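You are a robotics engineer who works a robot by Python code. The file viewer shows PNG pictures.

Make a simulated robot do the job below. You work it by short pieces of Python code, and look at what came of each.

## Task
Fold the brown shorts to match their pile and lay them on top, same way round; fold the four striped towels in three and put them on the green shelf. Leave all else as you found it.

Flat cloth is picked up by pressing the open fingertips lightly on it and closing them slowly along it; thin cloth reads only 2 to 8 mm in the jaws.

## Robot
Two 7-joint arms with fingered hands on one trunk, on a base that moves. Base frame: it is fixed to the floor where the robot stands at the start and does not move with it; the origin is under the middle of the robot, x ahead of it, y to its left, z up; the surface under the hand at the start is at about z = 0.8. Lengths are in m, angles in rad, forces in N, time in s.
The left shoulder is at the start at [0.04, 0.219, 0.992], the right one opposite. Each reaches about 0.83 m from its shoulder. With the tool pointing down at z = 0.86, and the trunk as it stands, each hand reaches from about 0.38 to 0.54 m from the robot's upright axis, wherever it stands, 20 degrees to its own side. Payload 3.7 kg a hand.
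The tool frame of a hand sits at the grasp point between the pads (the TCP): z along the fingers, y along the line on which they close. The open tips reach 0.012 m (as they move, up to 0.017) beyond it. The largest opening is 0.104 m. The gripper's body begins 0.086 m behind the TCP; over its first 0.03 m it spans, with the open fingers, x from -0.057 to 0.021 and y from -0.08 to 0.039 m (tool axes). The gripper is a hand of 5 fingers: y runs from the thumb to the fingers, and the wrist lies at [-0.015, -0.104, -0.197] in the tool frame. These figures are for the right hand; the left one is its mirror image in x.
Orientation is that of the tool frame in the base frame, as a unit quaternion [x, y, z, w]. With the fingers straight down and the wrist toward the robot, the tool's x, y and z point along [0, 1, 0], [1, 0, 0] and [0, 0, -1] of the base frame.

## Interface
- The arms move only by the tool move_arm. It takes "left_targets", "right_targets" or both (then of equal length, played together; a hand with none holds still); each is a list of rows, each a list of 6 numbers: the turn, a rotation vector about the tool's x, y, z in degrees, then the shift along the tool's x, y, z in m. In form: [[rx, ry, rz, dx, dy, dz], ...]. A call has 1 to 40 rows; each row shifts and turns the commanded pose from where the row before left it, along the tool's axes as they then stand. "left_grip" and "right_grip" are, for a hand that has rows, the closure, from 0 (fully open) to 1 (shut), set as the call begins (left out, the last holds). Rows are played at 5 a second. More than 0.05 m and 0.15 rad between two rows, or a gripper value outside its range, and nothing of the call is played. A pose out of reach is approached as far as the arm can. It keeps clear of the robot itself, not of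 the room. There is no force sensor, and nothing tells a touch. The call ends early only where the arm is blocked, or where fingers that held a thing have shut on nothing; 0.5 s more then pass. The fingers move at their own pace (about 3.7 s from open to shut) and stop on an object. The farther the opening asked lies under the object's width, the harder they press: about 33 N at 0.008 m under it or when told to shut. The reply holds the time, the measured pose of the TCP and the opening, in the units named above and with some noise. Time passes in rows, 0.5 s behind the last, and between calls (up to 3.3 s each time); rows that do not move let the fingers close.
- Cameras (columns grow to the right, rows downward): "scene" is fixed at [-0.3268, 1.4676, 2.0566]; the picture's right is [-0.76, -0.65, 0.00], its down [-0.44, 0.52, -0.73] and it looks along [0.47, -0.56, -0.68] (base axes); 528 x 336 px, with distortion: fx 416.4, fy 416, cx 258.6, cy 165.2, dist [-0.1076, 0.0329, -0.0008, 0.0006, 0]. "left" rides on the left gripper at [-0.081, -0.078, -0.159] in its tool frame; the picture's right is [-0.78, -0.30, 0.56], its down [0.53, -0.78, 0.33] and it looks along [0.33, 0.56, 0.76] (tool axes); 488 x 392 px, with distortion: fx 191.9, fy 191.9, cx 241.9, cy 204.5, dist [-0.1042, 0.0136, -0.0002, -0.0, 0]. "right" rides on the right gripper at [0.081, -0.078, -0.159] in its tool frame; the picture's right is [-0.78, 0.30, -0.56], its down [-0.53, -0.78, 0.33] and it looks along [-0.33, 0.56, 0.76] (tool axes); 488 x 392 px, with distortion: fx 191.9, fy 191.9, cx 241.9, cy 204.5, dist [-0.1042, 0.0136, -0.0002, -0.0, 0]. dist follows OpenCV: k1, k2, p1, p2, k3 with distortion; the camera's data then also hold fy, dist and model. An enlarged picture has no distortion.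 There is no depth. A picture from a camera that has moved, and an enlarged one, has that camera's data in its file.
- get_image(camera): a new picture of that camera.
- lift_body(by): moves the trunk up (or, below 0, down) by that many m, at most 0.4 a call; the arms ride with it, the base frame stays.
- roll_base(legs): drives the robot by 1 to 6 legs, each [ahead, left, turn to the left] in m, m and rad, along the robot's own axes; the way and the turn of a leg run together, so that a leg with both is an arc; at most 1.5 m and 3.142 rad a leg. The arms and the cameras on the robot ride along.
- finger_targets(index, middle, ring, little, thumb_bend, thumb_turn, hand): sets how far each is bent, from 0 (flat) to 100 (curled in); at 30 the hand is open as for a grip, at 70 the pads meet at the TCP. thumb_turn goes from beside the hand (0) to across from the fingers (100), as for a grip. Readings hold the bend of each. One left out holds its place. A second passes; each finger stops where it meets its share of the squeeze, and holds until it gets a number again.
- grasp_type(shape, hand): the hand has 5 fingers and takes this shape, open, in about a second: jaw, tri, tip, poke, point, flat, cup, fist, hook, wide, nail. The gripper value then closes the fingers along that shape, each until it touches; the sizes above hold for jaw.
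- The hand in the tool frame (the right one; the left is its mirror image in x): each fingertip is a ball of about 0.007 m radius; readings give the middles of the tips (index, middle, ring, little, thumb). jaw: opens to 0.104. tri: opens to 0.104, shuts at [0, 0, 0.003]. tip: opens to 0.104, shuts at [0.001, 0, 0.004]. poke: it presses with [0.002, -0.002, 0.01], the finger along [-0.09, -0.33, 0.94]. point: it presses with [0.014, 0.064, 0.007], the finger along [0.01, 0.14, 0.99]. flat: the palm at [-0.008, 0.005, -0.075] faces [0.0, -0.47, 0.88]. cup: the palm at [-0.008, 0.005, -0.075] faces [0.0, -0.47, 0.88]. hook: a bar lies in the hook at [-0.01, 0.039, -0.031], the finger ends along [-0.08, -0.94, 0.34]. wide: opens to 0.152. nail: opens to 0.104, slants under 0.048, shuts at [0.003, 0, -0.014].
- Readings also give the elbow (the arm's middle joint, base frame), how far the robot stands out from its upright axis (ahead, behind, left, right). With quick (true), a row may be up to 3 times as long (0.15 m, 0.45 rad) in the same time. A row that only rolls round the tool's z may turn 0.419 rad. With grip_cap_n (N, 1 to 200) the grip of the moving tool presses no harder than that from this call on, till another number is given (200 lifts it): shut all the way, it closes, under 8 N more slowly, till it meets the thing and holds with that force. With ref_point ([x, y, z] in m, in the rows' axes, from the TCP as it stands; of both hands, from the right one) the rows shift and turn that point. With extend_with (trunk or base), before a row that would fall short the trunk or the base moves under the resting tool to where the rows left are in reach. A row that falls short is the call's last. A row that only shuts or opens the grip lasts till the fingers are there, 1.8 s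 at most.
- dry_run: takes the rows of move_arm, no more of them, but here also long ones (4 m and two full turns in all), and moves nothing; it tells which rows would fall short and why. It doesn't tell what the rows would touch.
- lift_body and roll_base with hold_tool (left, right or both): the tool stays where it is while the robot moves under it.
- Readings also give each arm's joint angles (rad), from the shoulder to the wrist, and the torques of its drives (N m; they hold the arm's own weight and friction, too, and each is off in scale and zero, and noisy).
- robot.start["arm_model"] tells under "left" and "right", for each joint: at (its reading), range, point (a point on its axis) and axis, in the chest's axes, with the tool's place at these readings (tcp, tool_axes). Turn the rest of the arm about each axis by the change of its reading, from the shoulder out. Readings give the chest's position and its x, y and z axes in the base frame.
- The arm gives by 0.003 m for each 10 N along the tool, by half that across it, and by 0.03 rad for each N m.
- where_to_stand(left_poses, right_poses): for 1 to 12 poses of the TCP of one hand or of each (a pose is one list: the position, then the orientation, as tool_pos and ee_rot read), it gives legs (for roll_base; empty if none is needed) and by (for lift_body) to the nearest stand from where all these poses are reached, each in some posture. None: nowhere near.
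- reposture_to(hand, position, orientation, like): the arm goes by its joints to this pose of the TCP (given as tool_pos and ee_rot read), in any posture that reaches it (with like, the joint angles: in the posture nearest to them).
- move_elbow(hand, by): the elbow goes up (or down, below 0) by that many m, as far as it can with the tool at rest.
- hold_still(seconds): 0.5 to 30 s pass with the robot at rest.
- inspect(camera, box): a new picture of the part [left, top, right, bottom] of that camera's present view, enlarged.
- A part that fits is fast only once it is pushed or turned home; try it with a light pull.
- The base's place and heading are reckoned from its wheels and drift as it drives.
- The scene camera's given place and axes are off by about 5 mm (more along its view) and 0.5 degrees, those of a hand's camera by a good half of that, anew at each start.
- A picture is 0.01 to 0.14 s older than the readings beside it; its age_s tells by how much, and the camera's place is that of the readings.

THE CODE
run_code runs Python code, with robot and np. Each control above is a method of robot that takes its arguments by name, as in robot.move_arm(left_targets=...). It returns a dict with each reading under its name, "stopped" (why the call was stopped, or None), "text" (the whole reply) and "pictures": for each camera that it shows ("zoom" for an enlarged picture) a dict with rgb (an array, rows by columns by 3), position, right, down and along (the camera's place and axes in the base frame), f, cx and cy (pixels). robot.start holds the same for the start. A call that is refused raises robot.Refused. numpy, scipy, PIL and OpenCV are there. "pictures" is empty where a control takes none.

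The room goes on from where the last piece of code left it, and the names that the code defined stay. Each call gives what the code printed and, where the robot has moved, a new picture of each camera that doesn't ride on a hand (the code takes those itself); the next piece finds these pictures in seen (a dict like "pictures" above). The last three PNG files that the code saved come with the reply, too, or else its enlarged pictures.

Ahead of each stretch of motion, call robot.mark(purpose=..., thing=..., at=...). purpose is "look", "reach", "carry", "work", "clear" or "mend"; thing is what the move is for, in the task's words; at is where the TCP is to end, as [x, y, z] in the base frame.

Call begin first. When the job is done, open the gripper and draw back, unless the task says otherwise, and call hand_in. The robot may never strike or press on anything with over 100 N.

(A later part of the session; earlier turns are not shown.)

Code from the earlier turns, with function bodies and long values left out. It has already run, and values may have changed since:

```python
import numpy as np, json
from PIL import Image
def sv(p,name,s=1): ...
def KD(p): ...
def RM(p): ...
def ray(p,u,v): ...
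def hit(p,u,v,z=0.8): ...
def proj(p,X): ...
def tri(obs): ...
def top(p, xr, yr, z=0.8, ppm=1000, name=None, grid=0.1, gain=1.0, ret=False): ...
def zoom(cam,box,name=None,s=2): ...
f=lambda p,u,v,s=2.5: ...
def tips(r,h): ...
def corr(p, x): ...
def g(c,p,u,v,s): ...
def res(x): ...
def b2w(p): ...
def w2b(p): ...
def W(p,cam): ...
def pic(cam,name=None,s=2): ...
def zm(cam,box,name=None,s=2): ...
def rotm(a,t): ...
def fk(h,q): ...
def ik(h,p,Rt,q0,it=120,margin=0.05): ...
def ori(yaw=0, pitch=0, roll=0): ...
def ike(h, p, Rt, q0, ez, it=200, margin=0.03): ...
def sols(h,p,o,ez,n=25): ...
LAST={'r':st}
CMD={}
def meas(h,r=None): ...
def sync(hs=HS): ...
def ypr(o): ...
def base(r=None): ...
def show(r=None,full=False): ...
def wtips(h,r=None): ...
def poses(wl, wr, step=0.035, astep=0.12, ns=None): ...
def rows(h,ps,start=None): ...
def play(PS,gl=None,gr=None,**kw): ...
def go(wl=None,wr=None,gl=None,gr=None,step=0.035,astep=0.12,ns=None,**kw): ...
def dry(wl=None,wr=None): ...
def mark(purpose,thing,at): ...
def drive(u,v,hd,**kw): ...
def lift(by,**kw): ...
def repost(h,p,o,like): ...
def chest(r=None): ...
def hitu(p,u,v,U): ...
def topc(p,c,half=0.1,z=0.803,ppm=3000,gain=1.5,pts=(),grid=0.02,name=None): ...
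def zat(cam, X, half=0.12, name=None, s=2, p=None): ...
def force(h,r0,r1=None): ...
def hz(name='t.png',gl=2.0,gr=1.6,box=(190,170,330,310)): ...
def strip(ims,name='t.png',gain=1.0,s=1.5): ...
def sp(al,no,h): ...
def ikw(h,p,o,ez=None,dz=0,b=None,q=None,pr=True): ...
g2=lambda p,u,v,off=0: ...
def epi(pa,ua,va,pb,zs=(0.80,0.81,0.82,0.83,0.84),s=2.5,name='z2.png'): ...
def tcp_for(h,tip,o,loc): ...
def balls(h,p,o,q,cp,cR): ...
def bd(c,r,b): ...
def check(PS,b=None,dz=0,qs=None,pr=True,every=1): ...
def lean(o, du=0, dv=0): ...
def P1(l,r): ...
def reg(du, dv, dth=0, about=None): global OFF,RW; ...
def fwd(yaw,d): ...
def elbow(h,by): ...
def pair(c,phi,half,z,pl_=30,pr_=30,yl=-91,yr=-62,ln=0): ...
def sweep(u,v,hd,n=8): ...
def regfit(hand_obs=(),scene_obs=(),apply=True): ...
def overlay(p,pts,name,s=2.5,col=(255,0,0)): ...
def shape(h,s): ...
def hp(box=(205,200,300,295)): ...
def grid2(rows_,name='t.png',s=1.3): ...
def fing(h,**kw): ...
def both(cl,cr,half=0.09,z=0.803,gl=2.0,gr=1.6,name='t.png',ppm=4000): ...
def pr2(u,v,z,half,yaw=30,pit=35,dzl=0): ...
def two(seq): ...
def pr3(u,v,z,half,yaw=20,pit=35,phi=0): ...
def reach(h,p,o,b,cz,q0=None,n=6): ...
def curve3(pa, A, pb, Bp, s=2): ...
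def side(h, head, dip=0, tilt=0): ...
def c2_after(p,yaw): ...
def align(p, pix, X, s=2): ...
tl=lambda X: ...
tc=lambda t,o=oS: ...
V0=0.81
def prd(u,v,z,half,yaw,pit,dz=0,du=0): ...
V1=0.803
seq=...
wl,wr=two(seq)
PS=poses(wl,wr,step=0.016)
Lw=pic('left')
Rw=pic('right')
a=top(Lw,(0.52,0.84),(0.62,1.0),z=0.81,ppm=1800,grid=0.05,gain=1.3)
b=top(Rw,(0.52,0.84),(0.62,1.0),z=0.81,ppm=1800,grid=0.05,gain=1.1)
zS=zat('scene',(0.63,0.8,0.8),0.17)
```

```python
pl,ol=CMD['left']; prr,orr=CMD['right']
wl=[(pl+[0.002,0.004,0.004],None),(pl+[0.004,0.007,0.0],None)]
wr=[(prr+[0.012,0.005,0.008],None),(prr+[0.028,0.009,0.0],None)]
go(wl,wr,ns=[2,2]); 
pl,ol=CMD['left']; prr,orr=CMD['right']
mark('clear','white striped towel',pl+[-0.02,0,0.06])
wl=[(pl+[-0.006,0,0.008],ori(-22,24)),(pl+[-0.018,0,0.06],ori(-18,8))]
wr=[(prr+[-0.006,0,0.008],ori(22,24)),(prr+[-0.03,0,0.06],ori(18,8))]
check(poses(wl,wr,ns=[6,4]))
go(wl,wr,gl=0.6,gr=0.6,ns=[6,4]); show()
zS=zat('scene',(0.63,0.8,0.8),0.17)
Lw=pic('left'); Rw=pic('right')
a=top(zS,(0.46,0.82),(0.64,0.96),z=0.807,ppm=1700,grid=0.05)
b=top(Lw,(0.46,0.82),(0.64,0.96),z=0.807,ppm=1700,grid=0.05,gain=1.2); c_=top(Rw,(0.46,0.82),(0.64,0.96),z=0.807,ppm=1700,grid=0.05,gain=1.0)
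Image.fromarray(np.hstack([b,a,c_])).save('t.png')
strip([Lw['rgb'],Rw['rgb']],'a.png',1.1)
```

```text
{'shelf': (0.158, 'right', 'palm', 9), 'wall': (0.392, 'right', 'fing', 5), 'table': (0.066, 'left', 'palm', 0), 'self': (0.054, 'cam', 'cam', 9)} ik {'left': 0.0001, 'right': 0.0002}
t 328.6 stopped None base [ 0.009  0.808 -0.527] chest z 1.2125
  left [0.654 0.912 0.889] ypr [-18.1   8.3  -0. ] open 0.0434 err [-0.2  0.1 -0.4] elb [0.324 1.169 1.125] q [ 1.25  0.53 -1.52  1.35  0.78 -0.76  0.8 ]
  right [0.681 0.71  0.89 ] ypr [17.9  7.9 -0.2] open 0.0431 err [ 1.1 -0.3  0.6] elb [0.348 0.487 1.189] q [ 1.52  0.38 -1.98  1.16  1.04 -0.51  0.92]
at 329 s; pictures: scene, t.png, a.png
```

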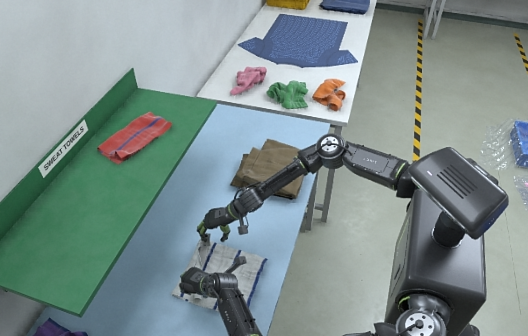

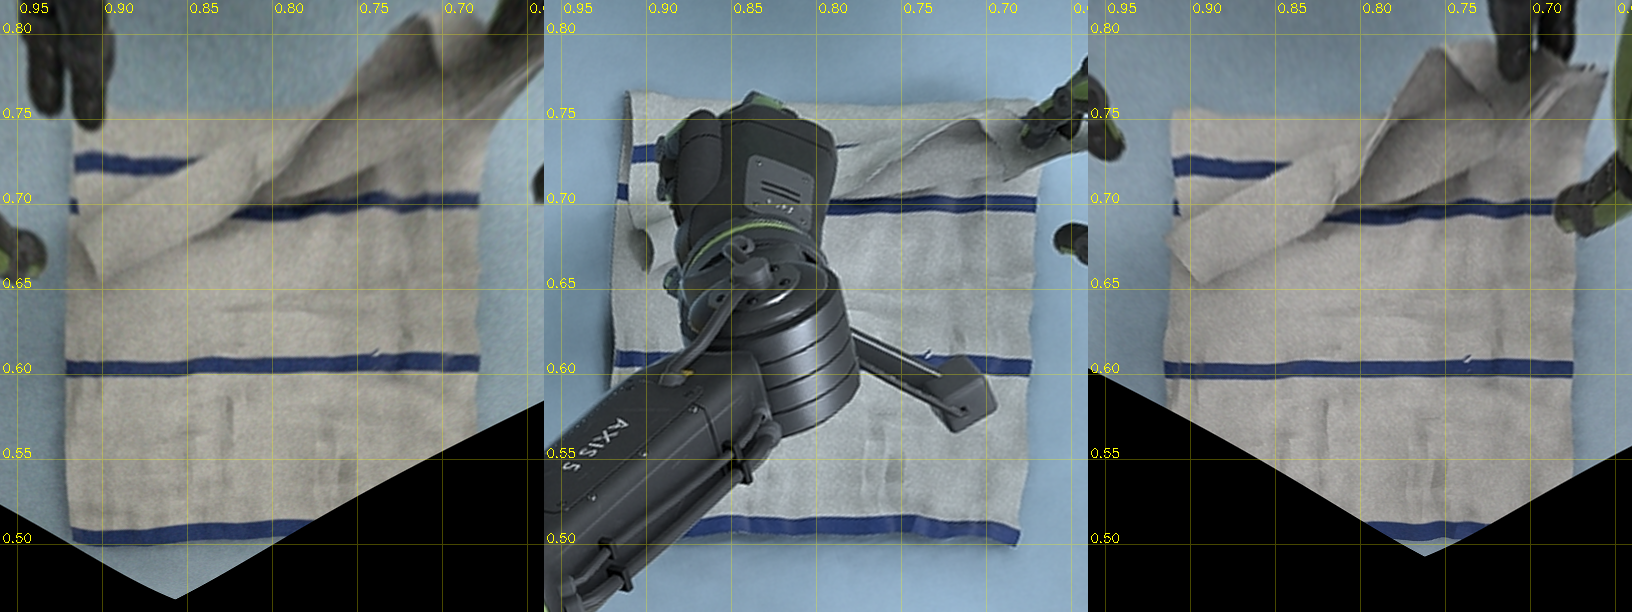

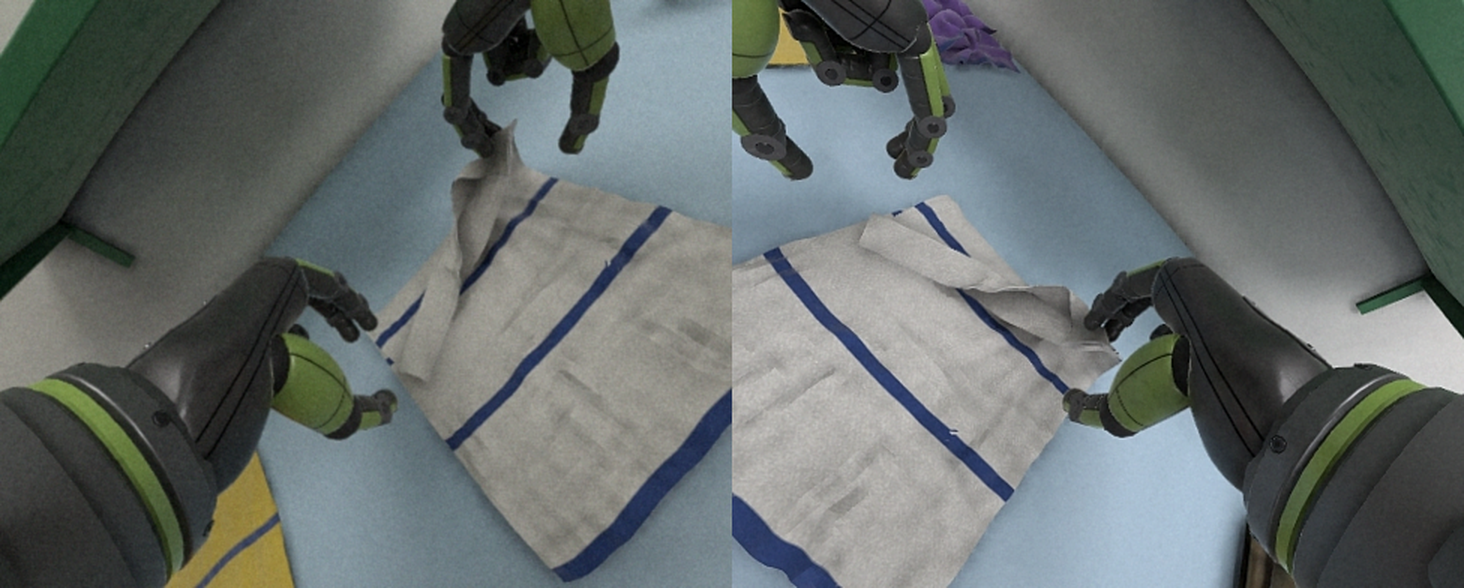

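```python
zL=zm('left',(230,50,400,270),'a.png',2)
zR=zm('right',(70,110,290,290),'b.png',2)
zS=zm('scene',(160,215,250,310),'t.png',2)
print(wtips('right').round(3))
```

```text
[[0.706 0.727 0.89 ]
 [0.711 0.71  0.889]
 [0.675 0.681 0.944]
 [0.676 0.67  0.951]
 [0.654 0.701 0.883]]
at 329 s; pictures: a.png, b.png, t.png
```

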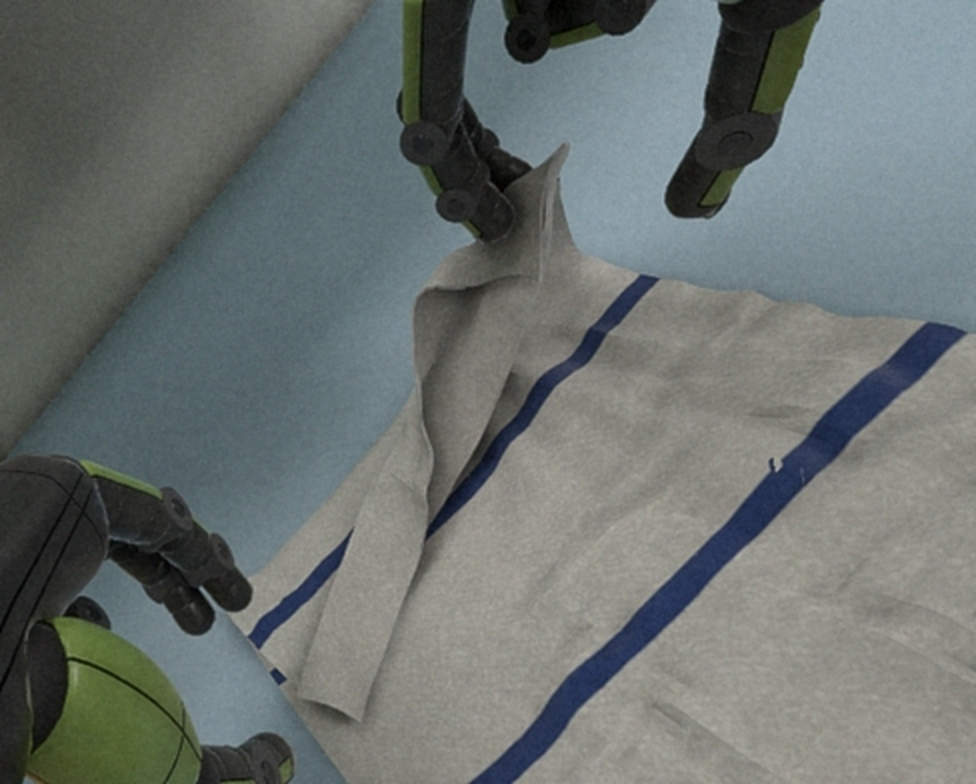

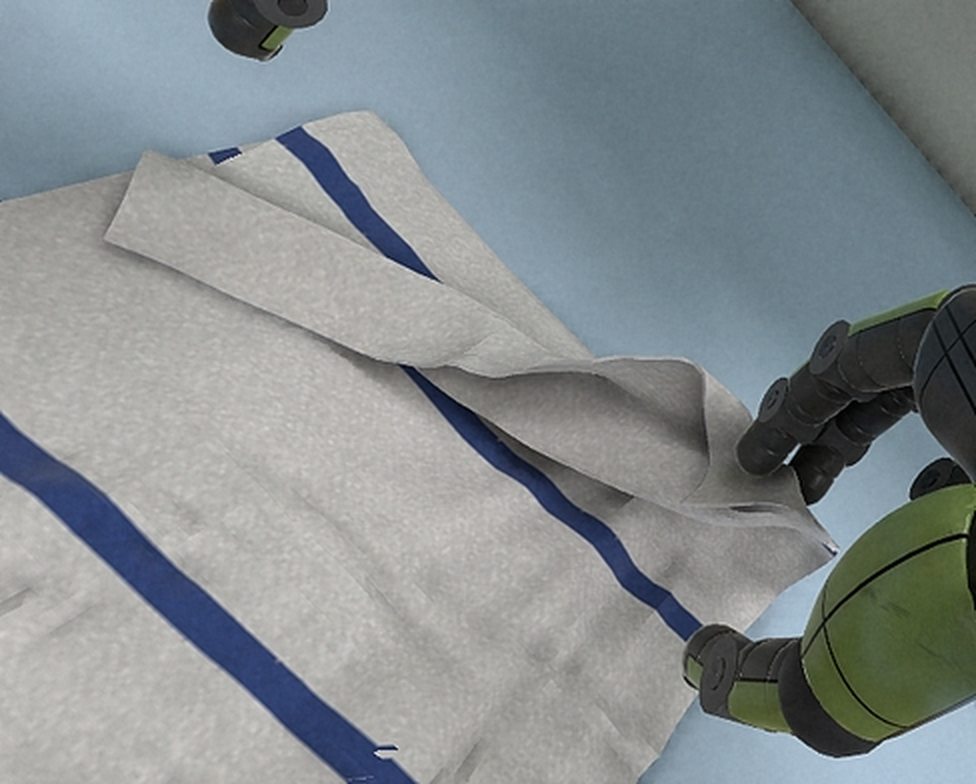

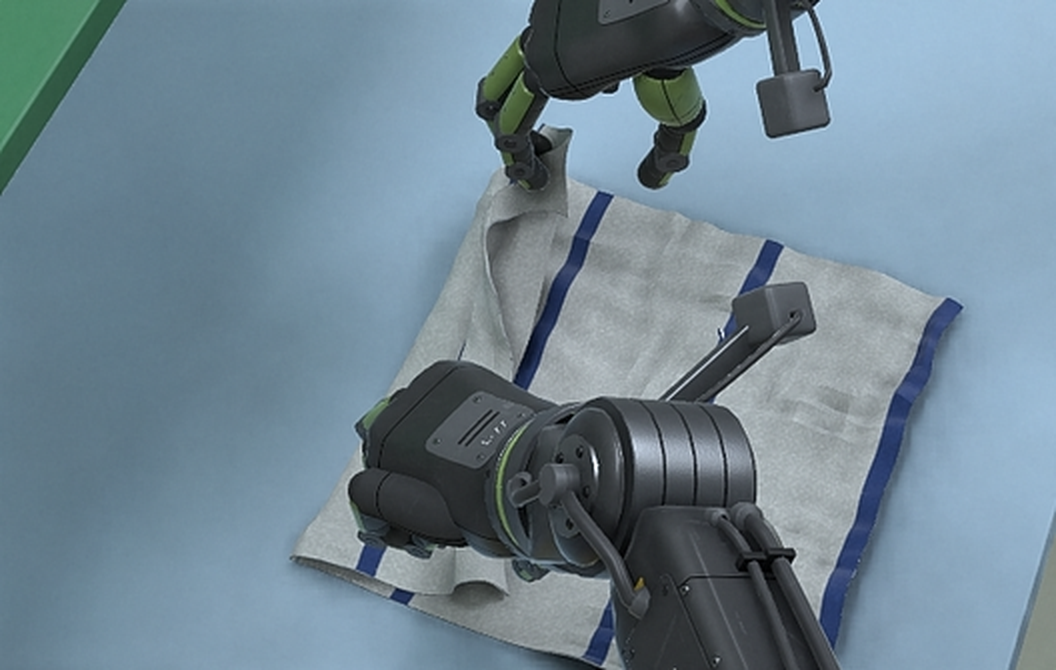

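```python
print(tri([f(zL,568,144,2),f(zR,835,548,2)]), tri([f(zS,572,130,2),f(zR,835,548,2)]))
print(tri([f(zL,541,279,2),f(zR,688,503,2)]), tri([f(zS,567,214,2),f(zR,688,503,2)]))
print(tri([f(zL,424,292,2),f(zR,700,365,2)]))
print('left corner',tri([f(zL,362,722,2),f(zR,105,237,2)]),tri([f(zL,299,696,2),f(zR,145,152,2)]))
print('idx',tri([f(zL,490,215,2),f(zR,762,450,2)]))
```

```text
(array([0.719, 0.684, 0.873]), [0.00265516092622276, 0.002655160926222756]) (array([0.704, 0.69 , 0.884]), [0.00015267928504596903, 0.00015267928504624005])
(array([0.702, 0.726, 0.854]), [0.001057460855275254, 0.0010574608552752517]) (array([0.693, 0.727, 0.865]), [0.0012145714982801227, 0.0012145714982799082])
(array([0.729, 0.755, 0.871]), [0.0005578790009260798, 0.0005578790009259559])
left corner (array([0.66 , 0.904, 0.79 ]), [0.0004552712723096863, 0.00045527127230957207]) (array([0.679, 0.914, 0.81 ]), [0.0011374426227809078, 0.00113744262278106])
idx (array([0.719, 0.724, 0.878]), [0.0023845417895603997, 0.0023845417895605875])
at 329 s; pictures: none, as the robot has not moved
```

```python
wr=[((0.660,0.702,0.866),ori(12,5)),((0.635,0.697,0.841),ori(8,2)),((0.605,0.695,0.829),ori(8,1)),((0.58,0.695,0.830),ori(8,1))]
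wl=[((0.654,0.93,0.895),ori(-18,8)),(None,None),(None,None),(None,None)]
check(poses(None,wr))
mark('mend','white striped towel',wr[-1][0])
go(None,wr,step=0.014); show()
zS=zat('scene',(0.63,0.8,0.8),0.17)
Lw=pic('left'); Rw=pic('right')
a=top(zS,(0.46,0.82),(0.64,0.96),z=0.807,ppm=1700,grid=0.05)
b=top(Lw,(0.46,0.82),(0.64,0.96),z=0.807,ppm=1700,grid=0.05,gain=1.2); c_=top(Rw,(0.46,0.82),(0.64,0.96),z=0.807,ppm=1700,grid=0.05,gain=1.0)
Image.fromarray(np.hstack([b,a,c_])).save('t.png')
strip([Lw['rgb'],Rw['rgb']],'a.png',1.1)
```

```text
{'shelf': (0.178, 'left', 'palm', 4), 'wall': (0.423, 'right', 'fing', 0), 'table': (0.081, 'right', 'palm', 3), 'self': (0.046, 'cam', 'cam', 1)} ik {'left': 0.0001, 'right': 0.0}
t 331.7 stopped None base [ 0.009  0.808 -0.527] chest z 1.2142
  left [0.654 0.912 0.889] ypr [-18.1   8.3  -0. ] open 0.0434 err [ 0.  -0.3 -0.4] elb [0.324 1.169 1.125] q [ 1.25  0.52 -1.52  1.34  0.77 -0.76  0.8 ]
  right [0.581 0.695 0.831] ypr [8.1 1.1 0.1] open 0.0431 err [ 0.7 -0.3  0.5] elb [0.328 0.45  1.167] q [ 1.43  0.51 -1.99  1.52  0.7  -0.8   1.39]
at 332 s; pictures: scene, t.png, a.png
```

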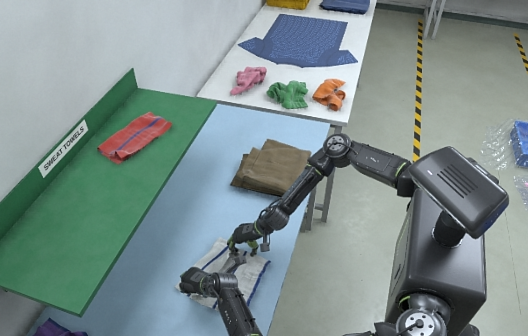

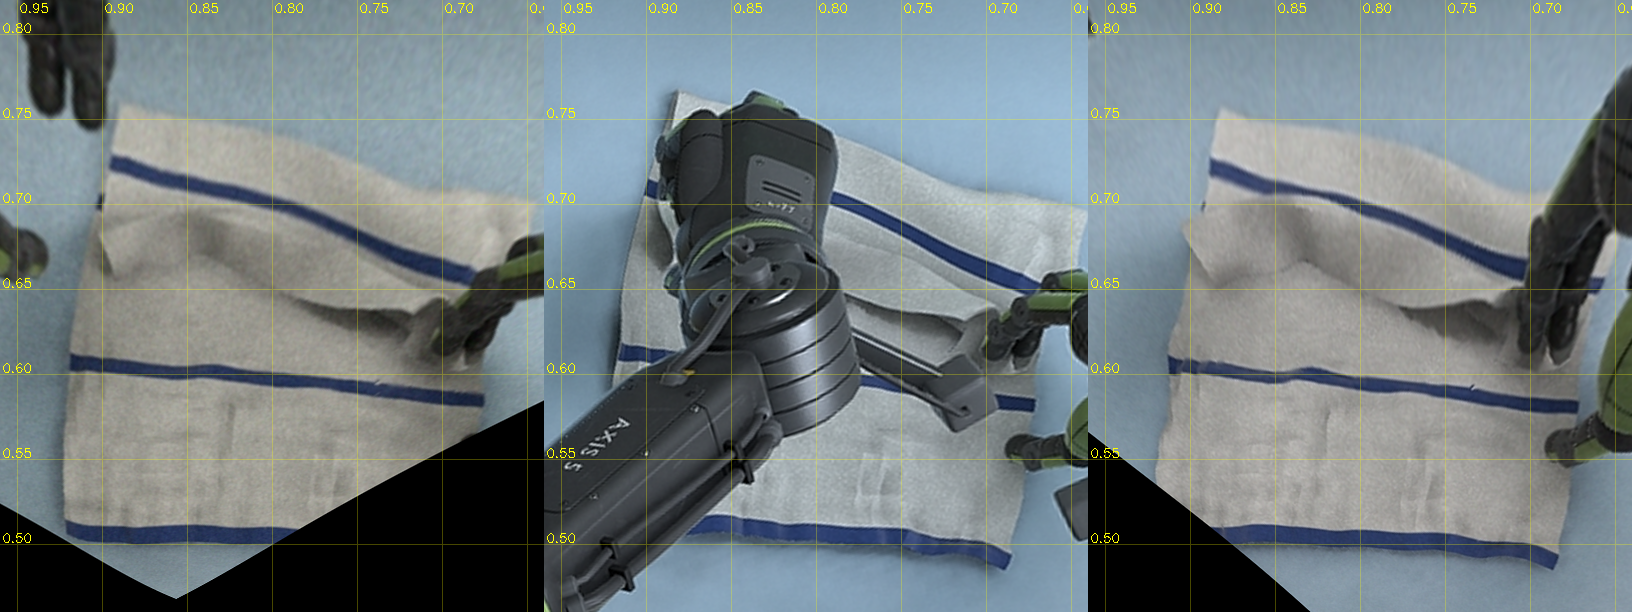

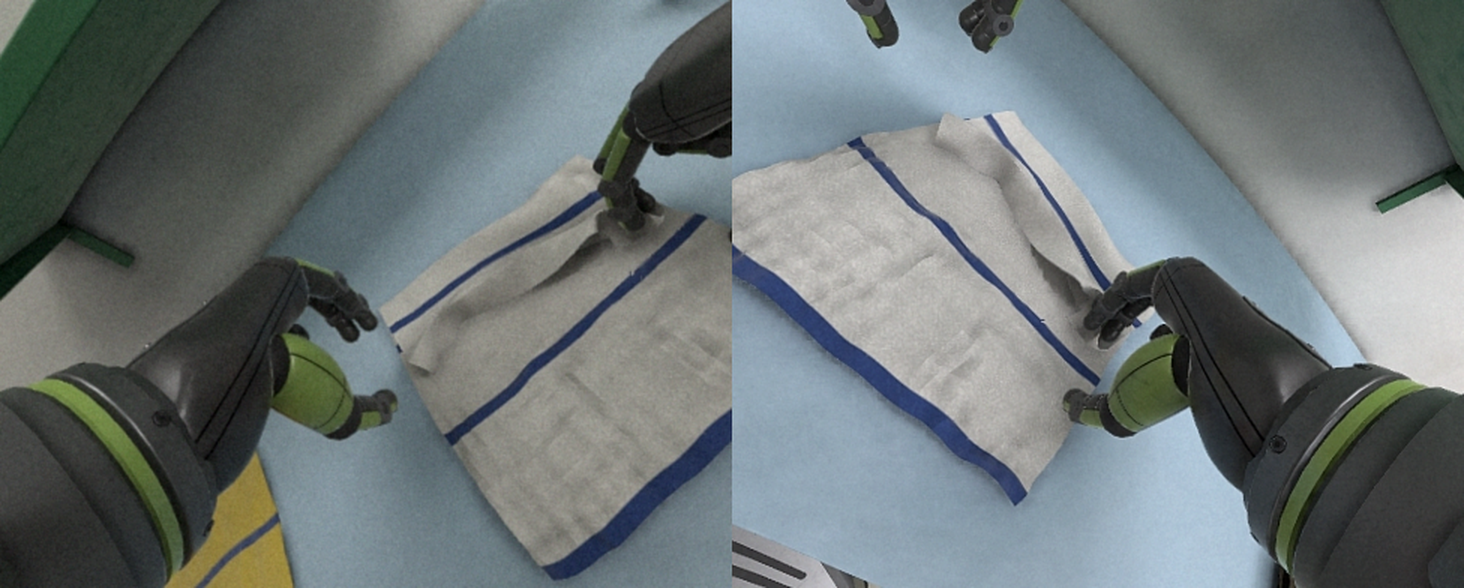

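```python
wr=[((0.632,0.699,0.868),ori(12,4)),((0.70,0.700,0.897),ori(18,8))]
check(poses(None,wr))
mark('mend','white striped towel',wr[-1][0])
go(None,wr,step=0.018); show()
def views(c=(0.63,0.8),ur=(0.46,0.82),vr=(0.63,0.96),z=0.807,ppm=1600):
    global zS,Lw,Rw
    zS=zat('scene',(c[0],c[1],z),0.17)
    Lw=pic('left'); Rw=pic('right')
    a=top(zS,ur,vr,z=z,ppm=ppm,grid=0.05)
    b=top(Lw,ur,vr,z=z,ppm=ppm,grid=0.05,gain=1.2); c_=top(Rw,ur,vr,z=z,ppm=ppm,grid=0.05,gain=1.0)
    Image.fromarray(np.hstack([b,a,c_])).save('t.png')
    strip([Lw['rgb'],Rw['rgb']],'a.png',1.1)
views()
```

```text
{'shelf': (0.138, 'right', 'palm', 4), 'wall': (0.384, 'right', 'fing', 4), 'table': (0.101, 'right', 'palm', 0), 'self': (0.047, 'cam', 'cam', 1)} ik {'left': 0.0001, 'right': 0.0002}
t 334.1 stopped None base [ 0.009  0.808 -0.527] chest z 1.2147
  left [0.654 0.912 0.889] ypr [-18.1   8.3  -0. ] open 0.0434 err [-0.1 -0.4 -0.1] elb [0.324 1.169 1.126] q [ 1.25  0.52 -1.52  1.35  0.77 -0.76  0.81]
  right [0.701 0.7   0.898] ypr [17.7  8.1  0. ] open 0.0431 err [1.4 0.2 0.9] elb [0.35  0.496 1.19 ] q [ 1.51  0.35 -1.98  1.04  1.2  -0.48  0.74]
at 334 s; pictures: scene, t.png, a.png
```

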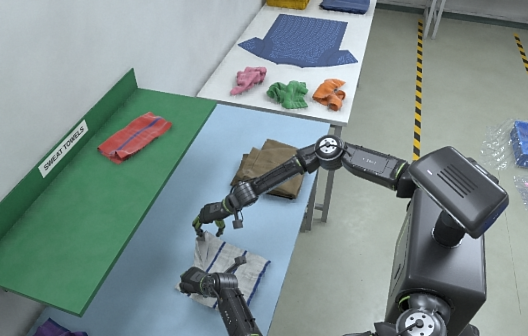

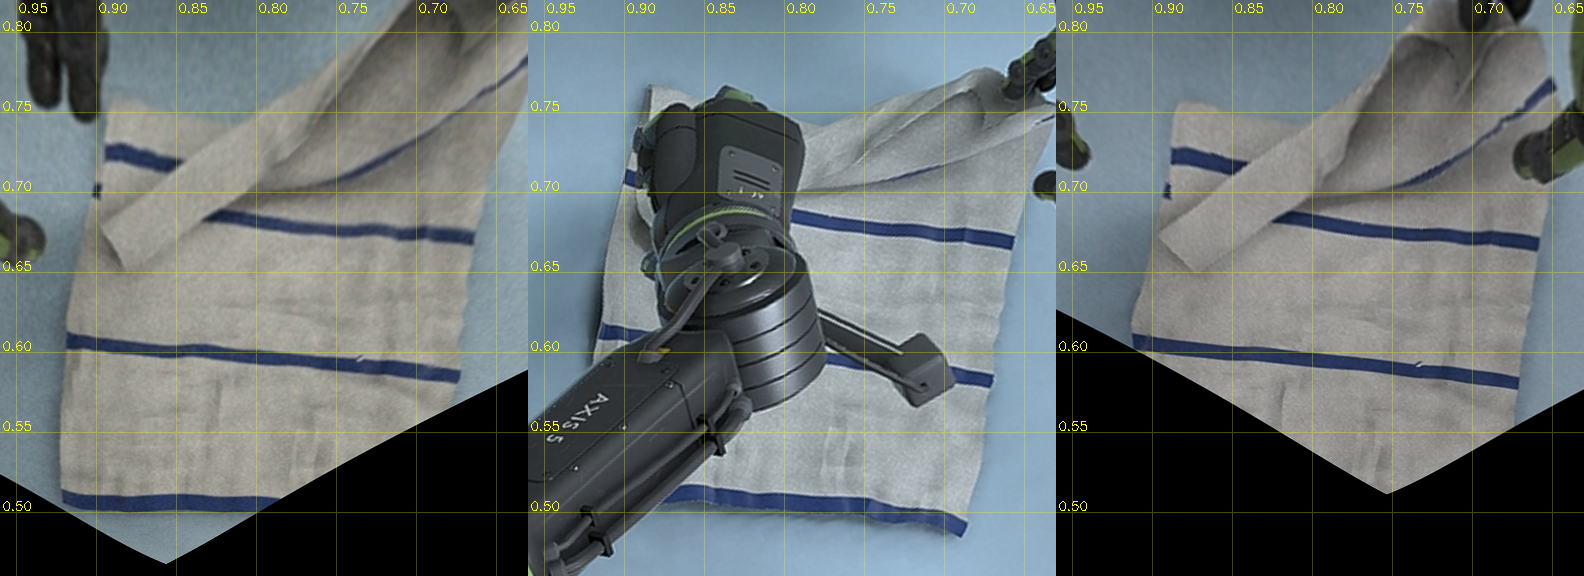

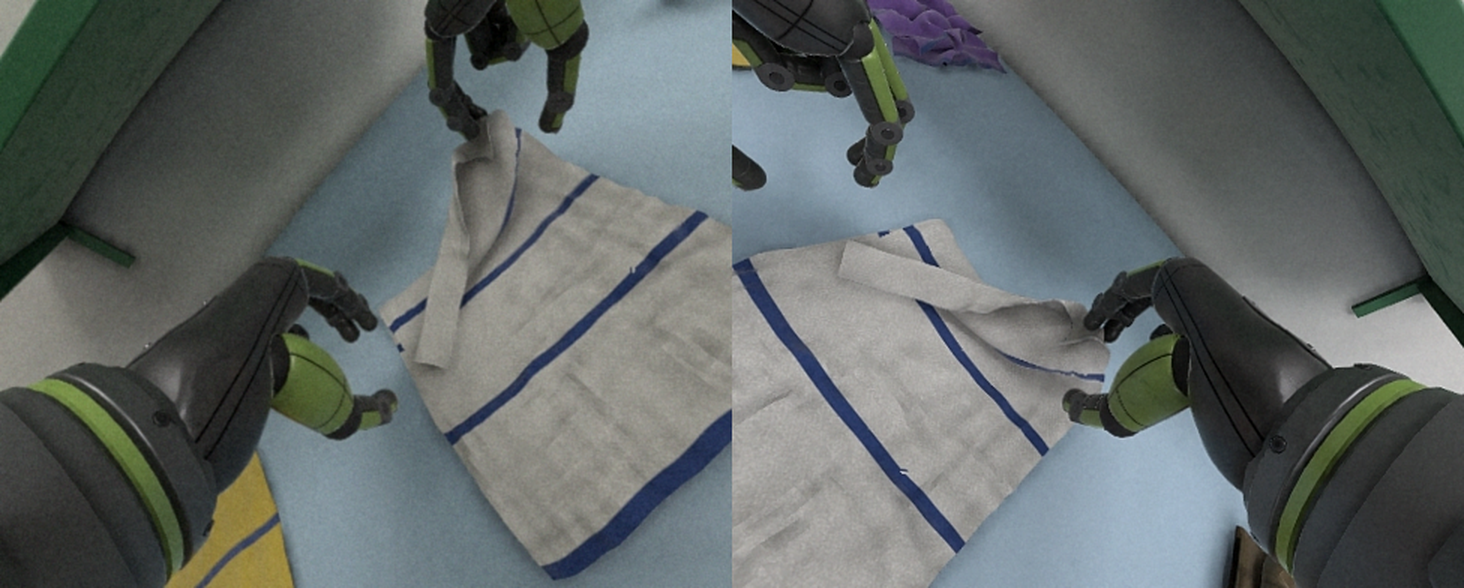

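```python
zL=zm('left',(240,170,340,270),'a.png',2)
zR=zm('right',(50,130,170,220),'b.png',2)
zS=zm('scene',(165,265,225,315),'t.png',2)
```

```text
at 335 s; pictures: a.png, b.png, t.png
```

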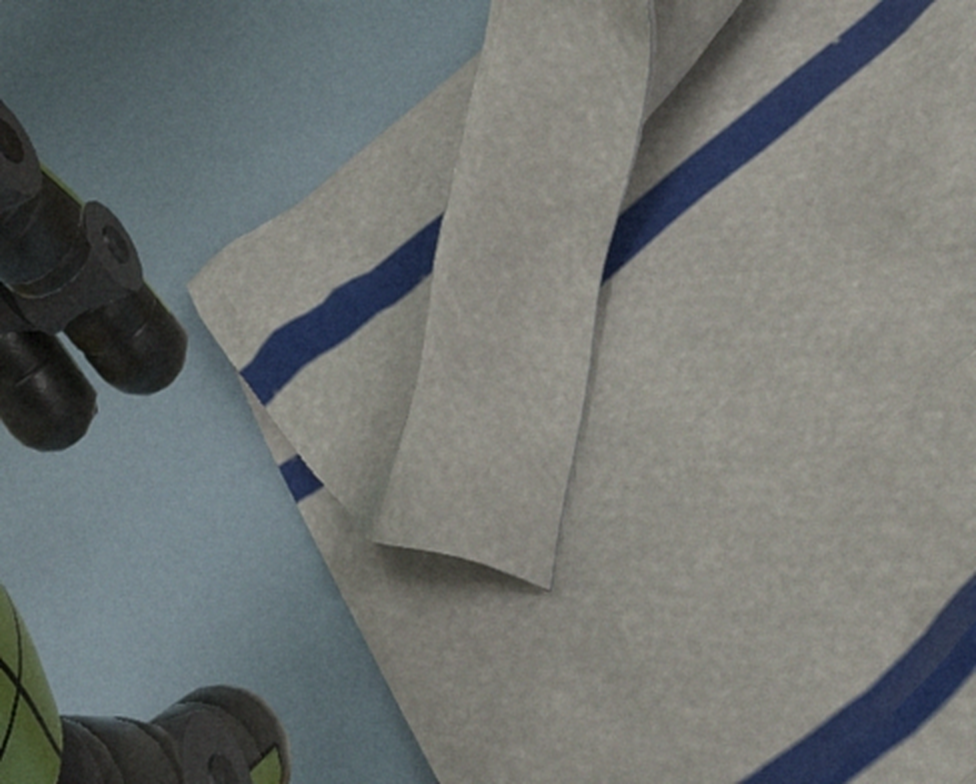

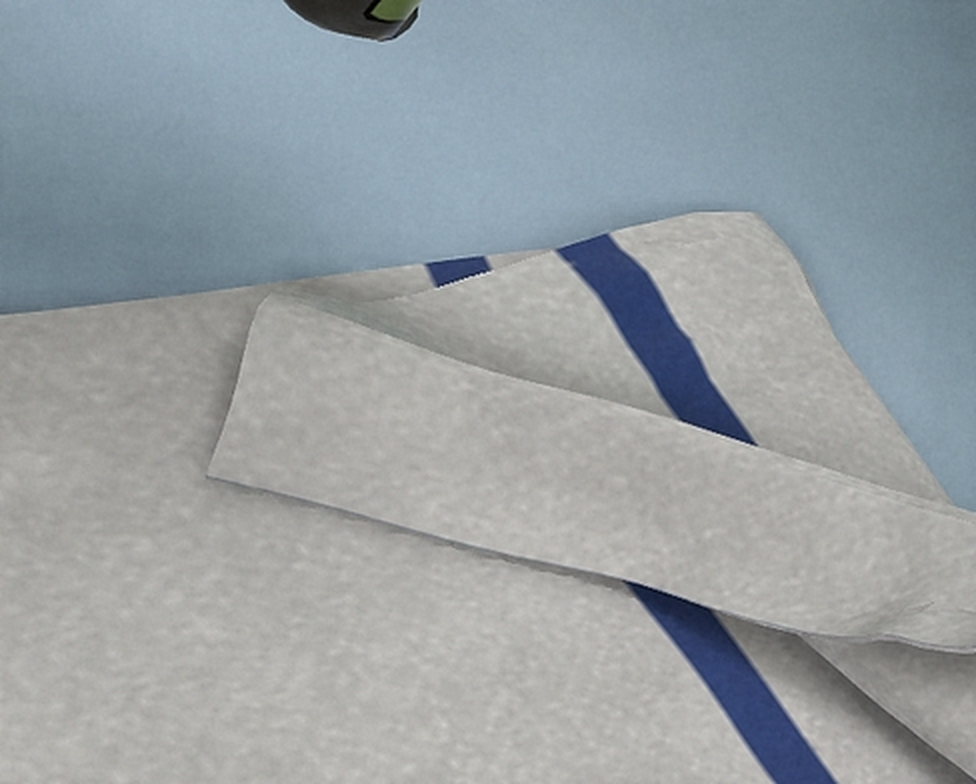

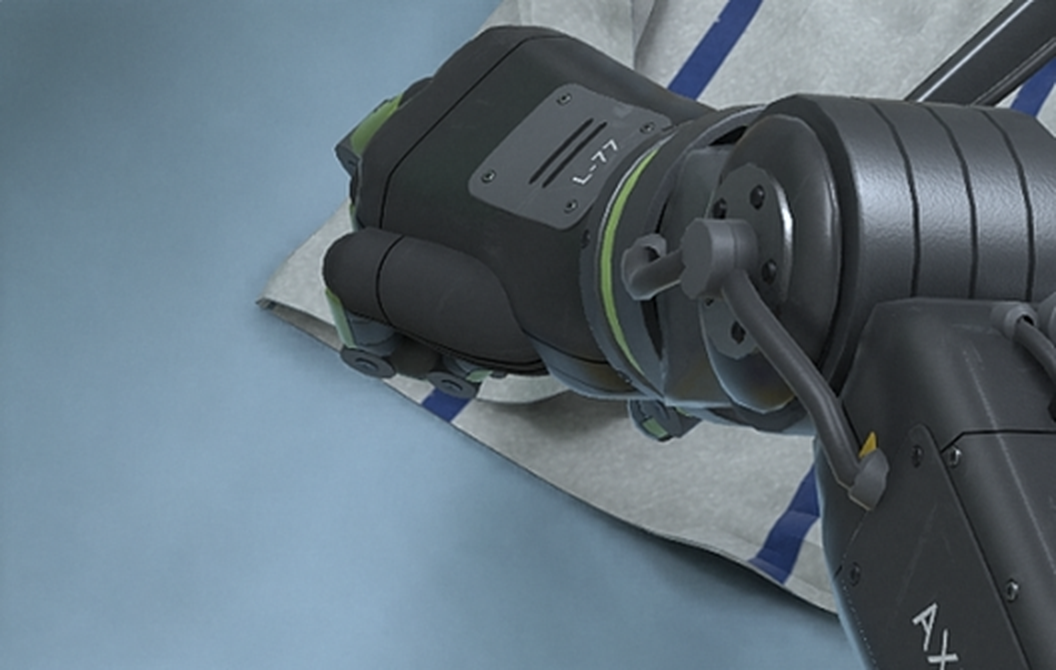

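```python
print('stripe2 end',tri([f(zL,287,483,2),f(zR,457,260,2)]), hit(*f(zL,287,483,2),z=0.805))
# align right camera to left camera on that point
X=hit(*f(zL,287,483,2),z=0.806)
aR=align(zR,[(457,260)],[X])
print('ridge end',tri([f(zL,374,542,2),f(aR,267,295,2)]))
print('corner',tri([f(zL,551,590,2),f(aR,207,476,2)]))
print('flap stripe',tri([f(zL,253,388,2),f(aR,583,242,2)]))
print('fold',tri([f(zL,188,288,2),f(aR,750,212,2)]))
curve3(zL,[(400,450),(422,350),(440,230)],aR,[(267,295),(400,340),(500,374),(680,420),(830,468),(975,512)])
curve3(zL,[(565,500),(585,380),(610,250)],aR,[(207,476),(400,528),(620,580),(800,632)])
```

```text
stripe2 end (array([0.714, 0.905, 0.787]), [0.0017086382957805307, 0.0017086382957805179]) [0.703 0.903 0.805]
shift [[-0.0023, 0.008, 0.0037]]
ridge end (array([0.665, 0.894, 0.826]), [0.0002596490824872642, 0.00025964908248722065])
corner (array([0.647, 0.88 , 0.808]), [0.0002740342349980572, 0.00027403423499809383])
flap stripe (array([0.719, 0.894, 0.813]), [0.00014786437773468464, 0.00014786437773486866])
fold (array([0.755, 0.89 , 0.81 ]), [0.00030279186328875825, 0.00030279186328889687])
(400, 450) [401. 340.] [0.675 0.881 0.825] 0.0
(422, 350) [538. 384.] [0.686 0.866 0.825] 0.0
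(440, 230) [690. 423.] [0.7   0.848 0.827] 0.0
(565, 500) [387. 525.] [0.665 0.868 0.793] 0.0
(585, 380) [538. 561.] [0.677 0.85  0.795] 0.0
(610, 250) [694. 601.] [0.691 0.828 0.798] 0.0
at 335 s; pictures: none, as the robot has not moved
```

```python
pr_,or_=CMD['right']; ftip=pr_+or_.apply([0,0.028,0.004])
o2=ori(30,18); pr2_=ftip-o2.apply([0,0.028,0.004])
wl=[((0.670,0.884,0.85),ori(3,0)),((0.672,0.881,0.8205),ori(5,-1))]
wr=[(pr2_,o2),(None,None)]
check(poses(wl,wr),pr=2); dry(wl,wr)
mark('mend','white striped towel',wl[-1][0])
r0=LAST['r']
go(wl,wr,gl=0.7,ns=[5,4]); show()
zL=zm('left',(200,190,320,300),'a.png',2)
```

```text
{'shelf': (0.141, 'right', 'palm', 0), 'wall': (0.384, 'right', 'fing', 0), 'table': (0.072, 'left', 'palm', 4), 'self': (0.044, 'cam', 'cam', 2)} ik {'left': 0.0001, 'right': 0.0002}
      left [ 1.18  0.18 -1.51  0.89  0.71 -0.99  0.89] [ 1.24  0.46 -1.5   1.28  0.75 -0.83  1.08]
      right [ 1.48  0.38 -2.04  1.06  1.17 -0.41  0.48] [ 1.5   0.43 -1.98  1.07  1.31 -0.15  0.71]
every row is in reach
t 337.5 stopped None base [ 0.009  0.808 -0.527] chest z 1.2147
  left [0.672 0.88  0.82 ] ypr [ 4.9 -0.9 -0. ] open 0.0305 err [ 0.3 -0.8 -0.5] elb [0.344 1.064 1.095] q [ 1.18  0.18 -1.48  0.89  0.7  -0.96  1.06]
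  right [0.704 0.695 0.893] ypr [30.  18.  -0.1] open 0.0431 err [1.4 0.5 0.8] elb [0.339 0.47  1.175] q [ 1.46  0.44 -1.98  1.06  1.33 -0.18  0.42]
at 338 s; pictures: scene, a.png
```

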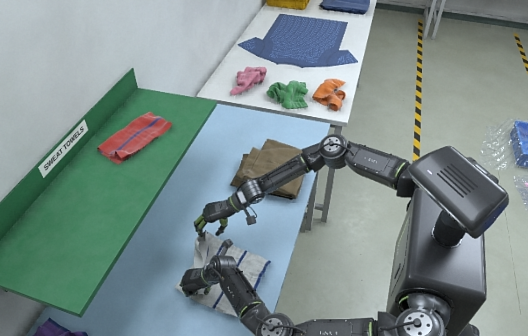

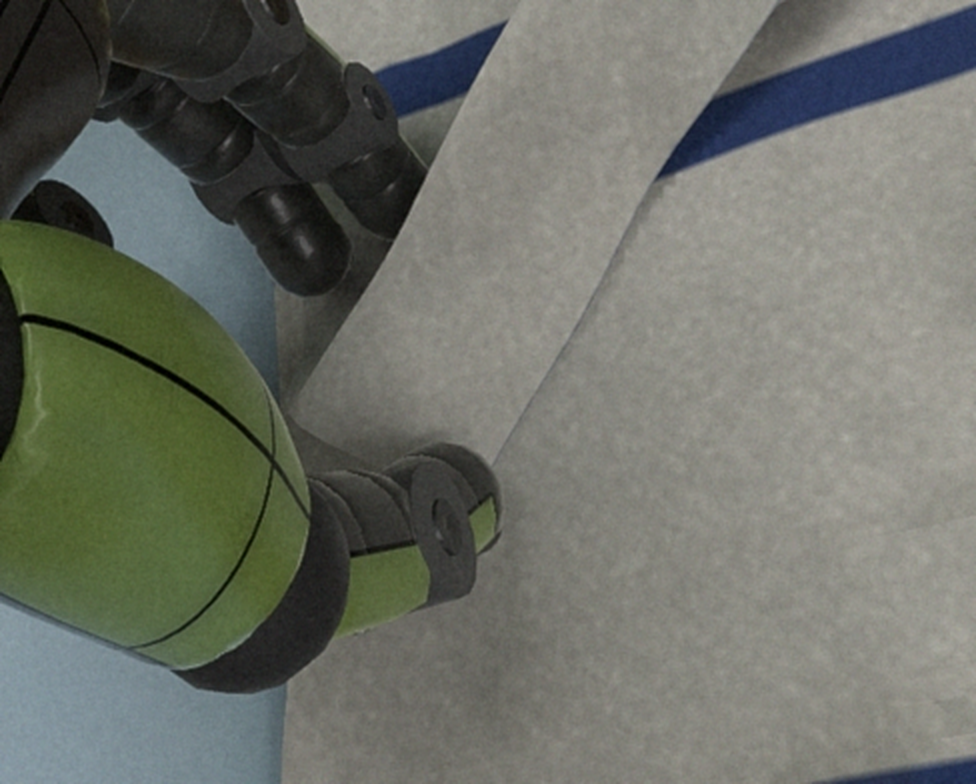

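```python
go([(None,None)],None,gl=1.0,ns=[7])
wl=[((0.69,0.888,0.865),ori(-5,12)),((0.727,0.897,0.905),ori(-18,25))]
wr=[(None,None),(pr2_+[0.002,0,0.006],ori(26,20))]
check(poses(wl,wr))
go(wl,wr,step=0.018); show()
views()
```

```text
{'shelf': (0.137, 'left', 'palm', 5), 'wall': (0.372, 'left', 'fing', 5), 'table': (0.087, 'left', 'palm', 0), 'self': (0.051, 'cam', 'cam', 0)} ik {'left': 0.0001, 'right': 0.0003}
t 343.4 stopped None base [ 0.009  0.808 -0.527] chest z 1.214
  left [0.727 0.897 0.905] ypr [-18.3  25.   -0.1] open 0.0 err [-0.1 -0.3  0. ] elb [0.331 1.141 1.11 ] q [ 1.21  0.43 -1.5   1.12  0.42 -0.46  1.03]
  right [0.706 0.695 0.898] ypr [26.1 20.2 -0. ] open 0.0428 err [1.2 0.6 0.2] elb [0.329 0.458 1.15 ] q [ 1.36  0.49 -1.76  1.12  0.9  -0.29  0.71]
at 343 s; pictures: scene, t.png, a.png
```

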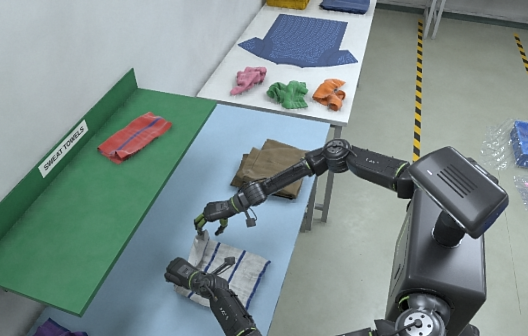

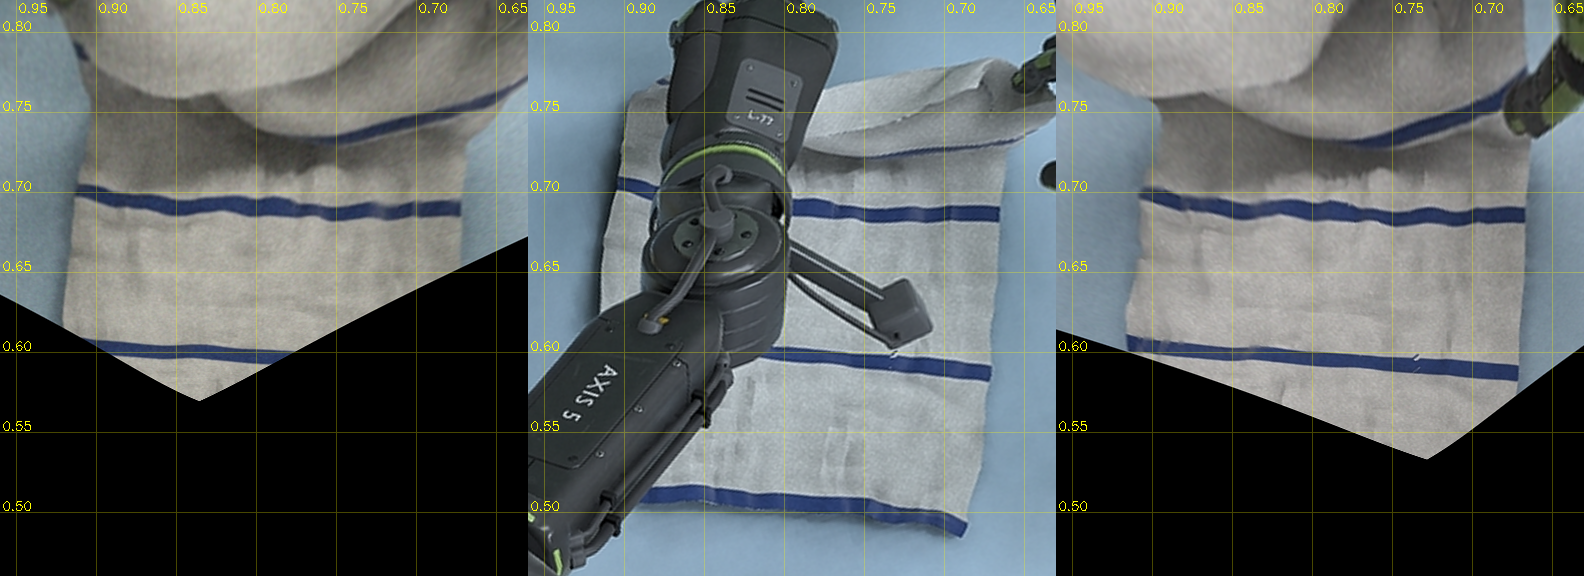

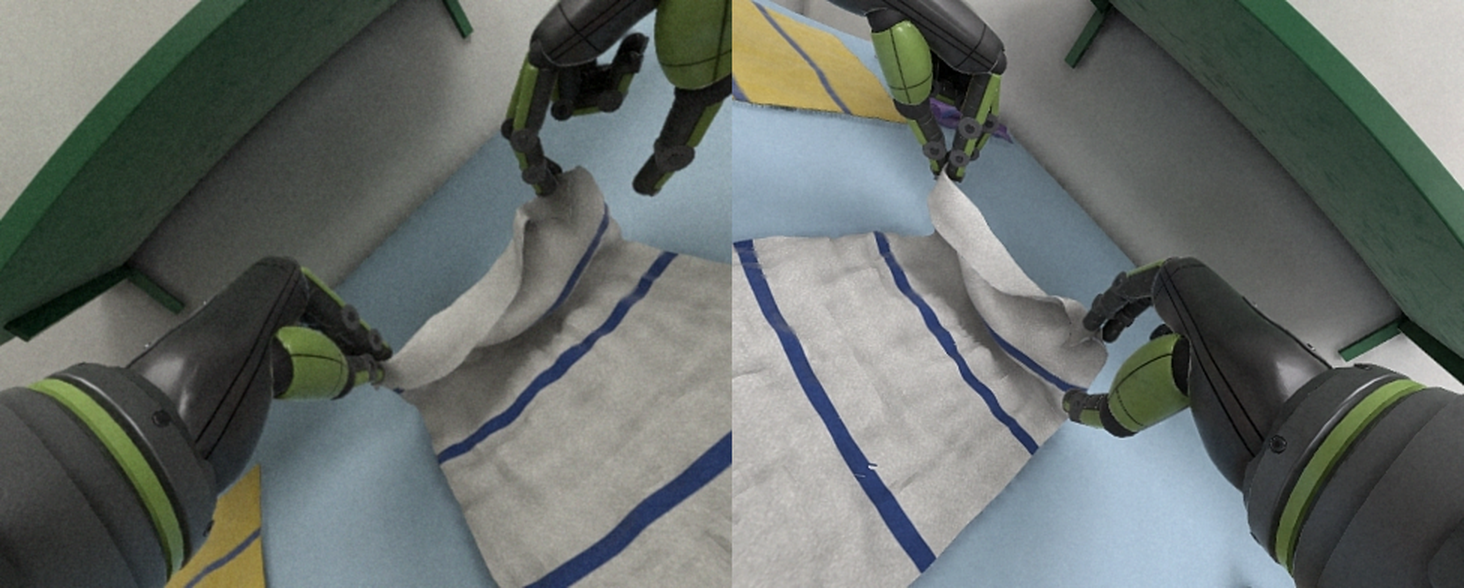

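```python
wl=[((0.785,0.898,0.917),ori(-20,32))]
wr=[((0.768,0.688,0.897),ori(22,30))]
check(poses(wl,wr),pr=2); dry(wl,wr)
go(wl,wr,step=0.016); show()
views()
```

```text
{'shelf': (0.101, 'left', 'palm', 1), 'wall': (0.319, 'left', 'fing', 1), 'table': (0.136, 'right', 'palm', 1), 'self': (0.105, 'cam', 'cam', 0)} ik {'left': 0.0002, 'right': 0.0002}
      left [ 1.21  0.27 -1.53  0.72  0.41 -0.32  0.98] [ 1.24  0.36 -1.5   0.95  0.45 -0.15  1.01]
      right [ 1.25  0.33 -1.69  0.76  0.74 -0.2   0.74] [ 1.3   0.42 -1.64  0.97  0.8  -0.09  0.75]
every row is in reach
t 344.8 stopped None base [ 0.009  0.808 -0.527] chest z 1.214
  left [0.786 0.898 0.917] ypr [-20.1  31.8   0.1] open 0.0 err [ 0.7 -0.4  0.3] elb [0.347 1.091 1.114] q [ 1.24  0.27 -1.53  0.72  0.48 -0.16  0.95]
  right [0.769 0.688 0.898] ypr [22.1 30.   0.1] open 0.0428 err [ 1.2 -0.2  1.1] elb [0.337 0.505 1.118] q [ 1.26  0.33 -1.65  0.76  0.81 -0.08  0.7 ]
at 345 s; pictures: scene, t.png, a.png
```

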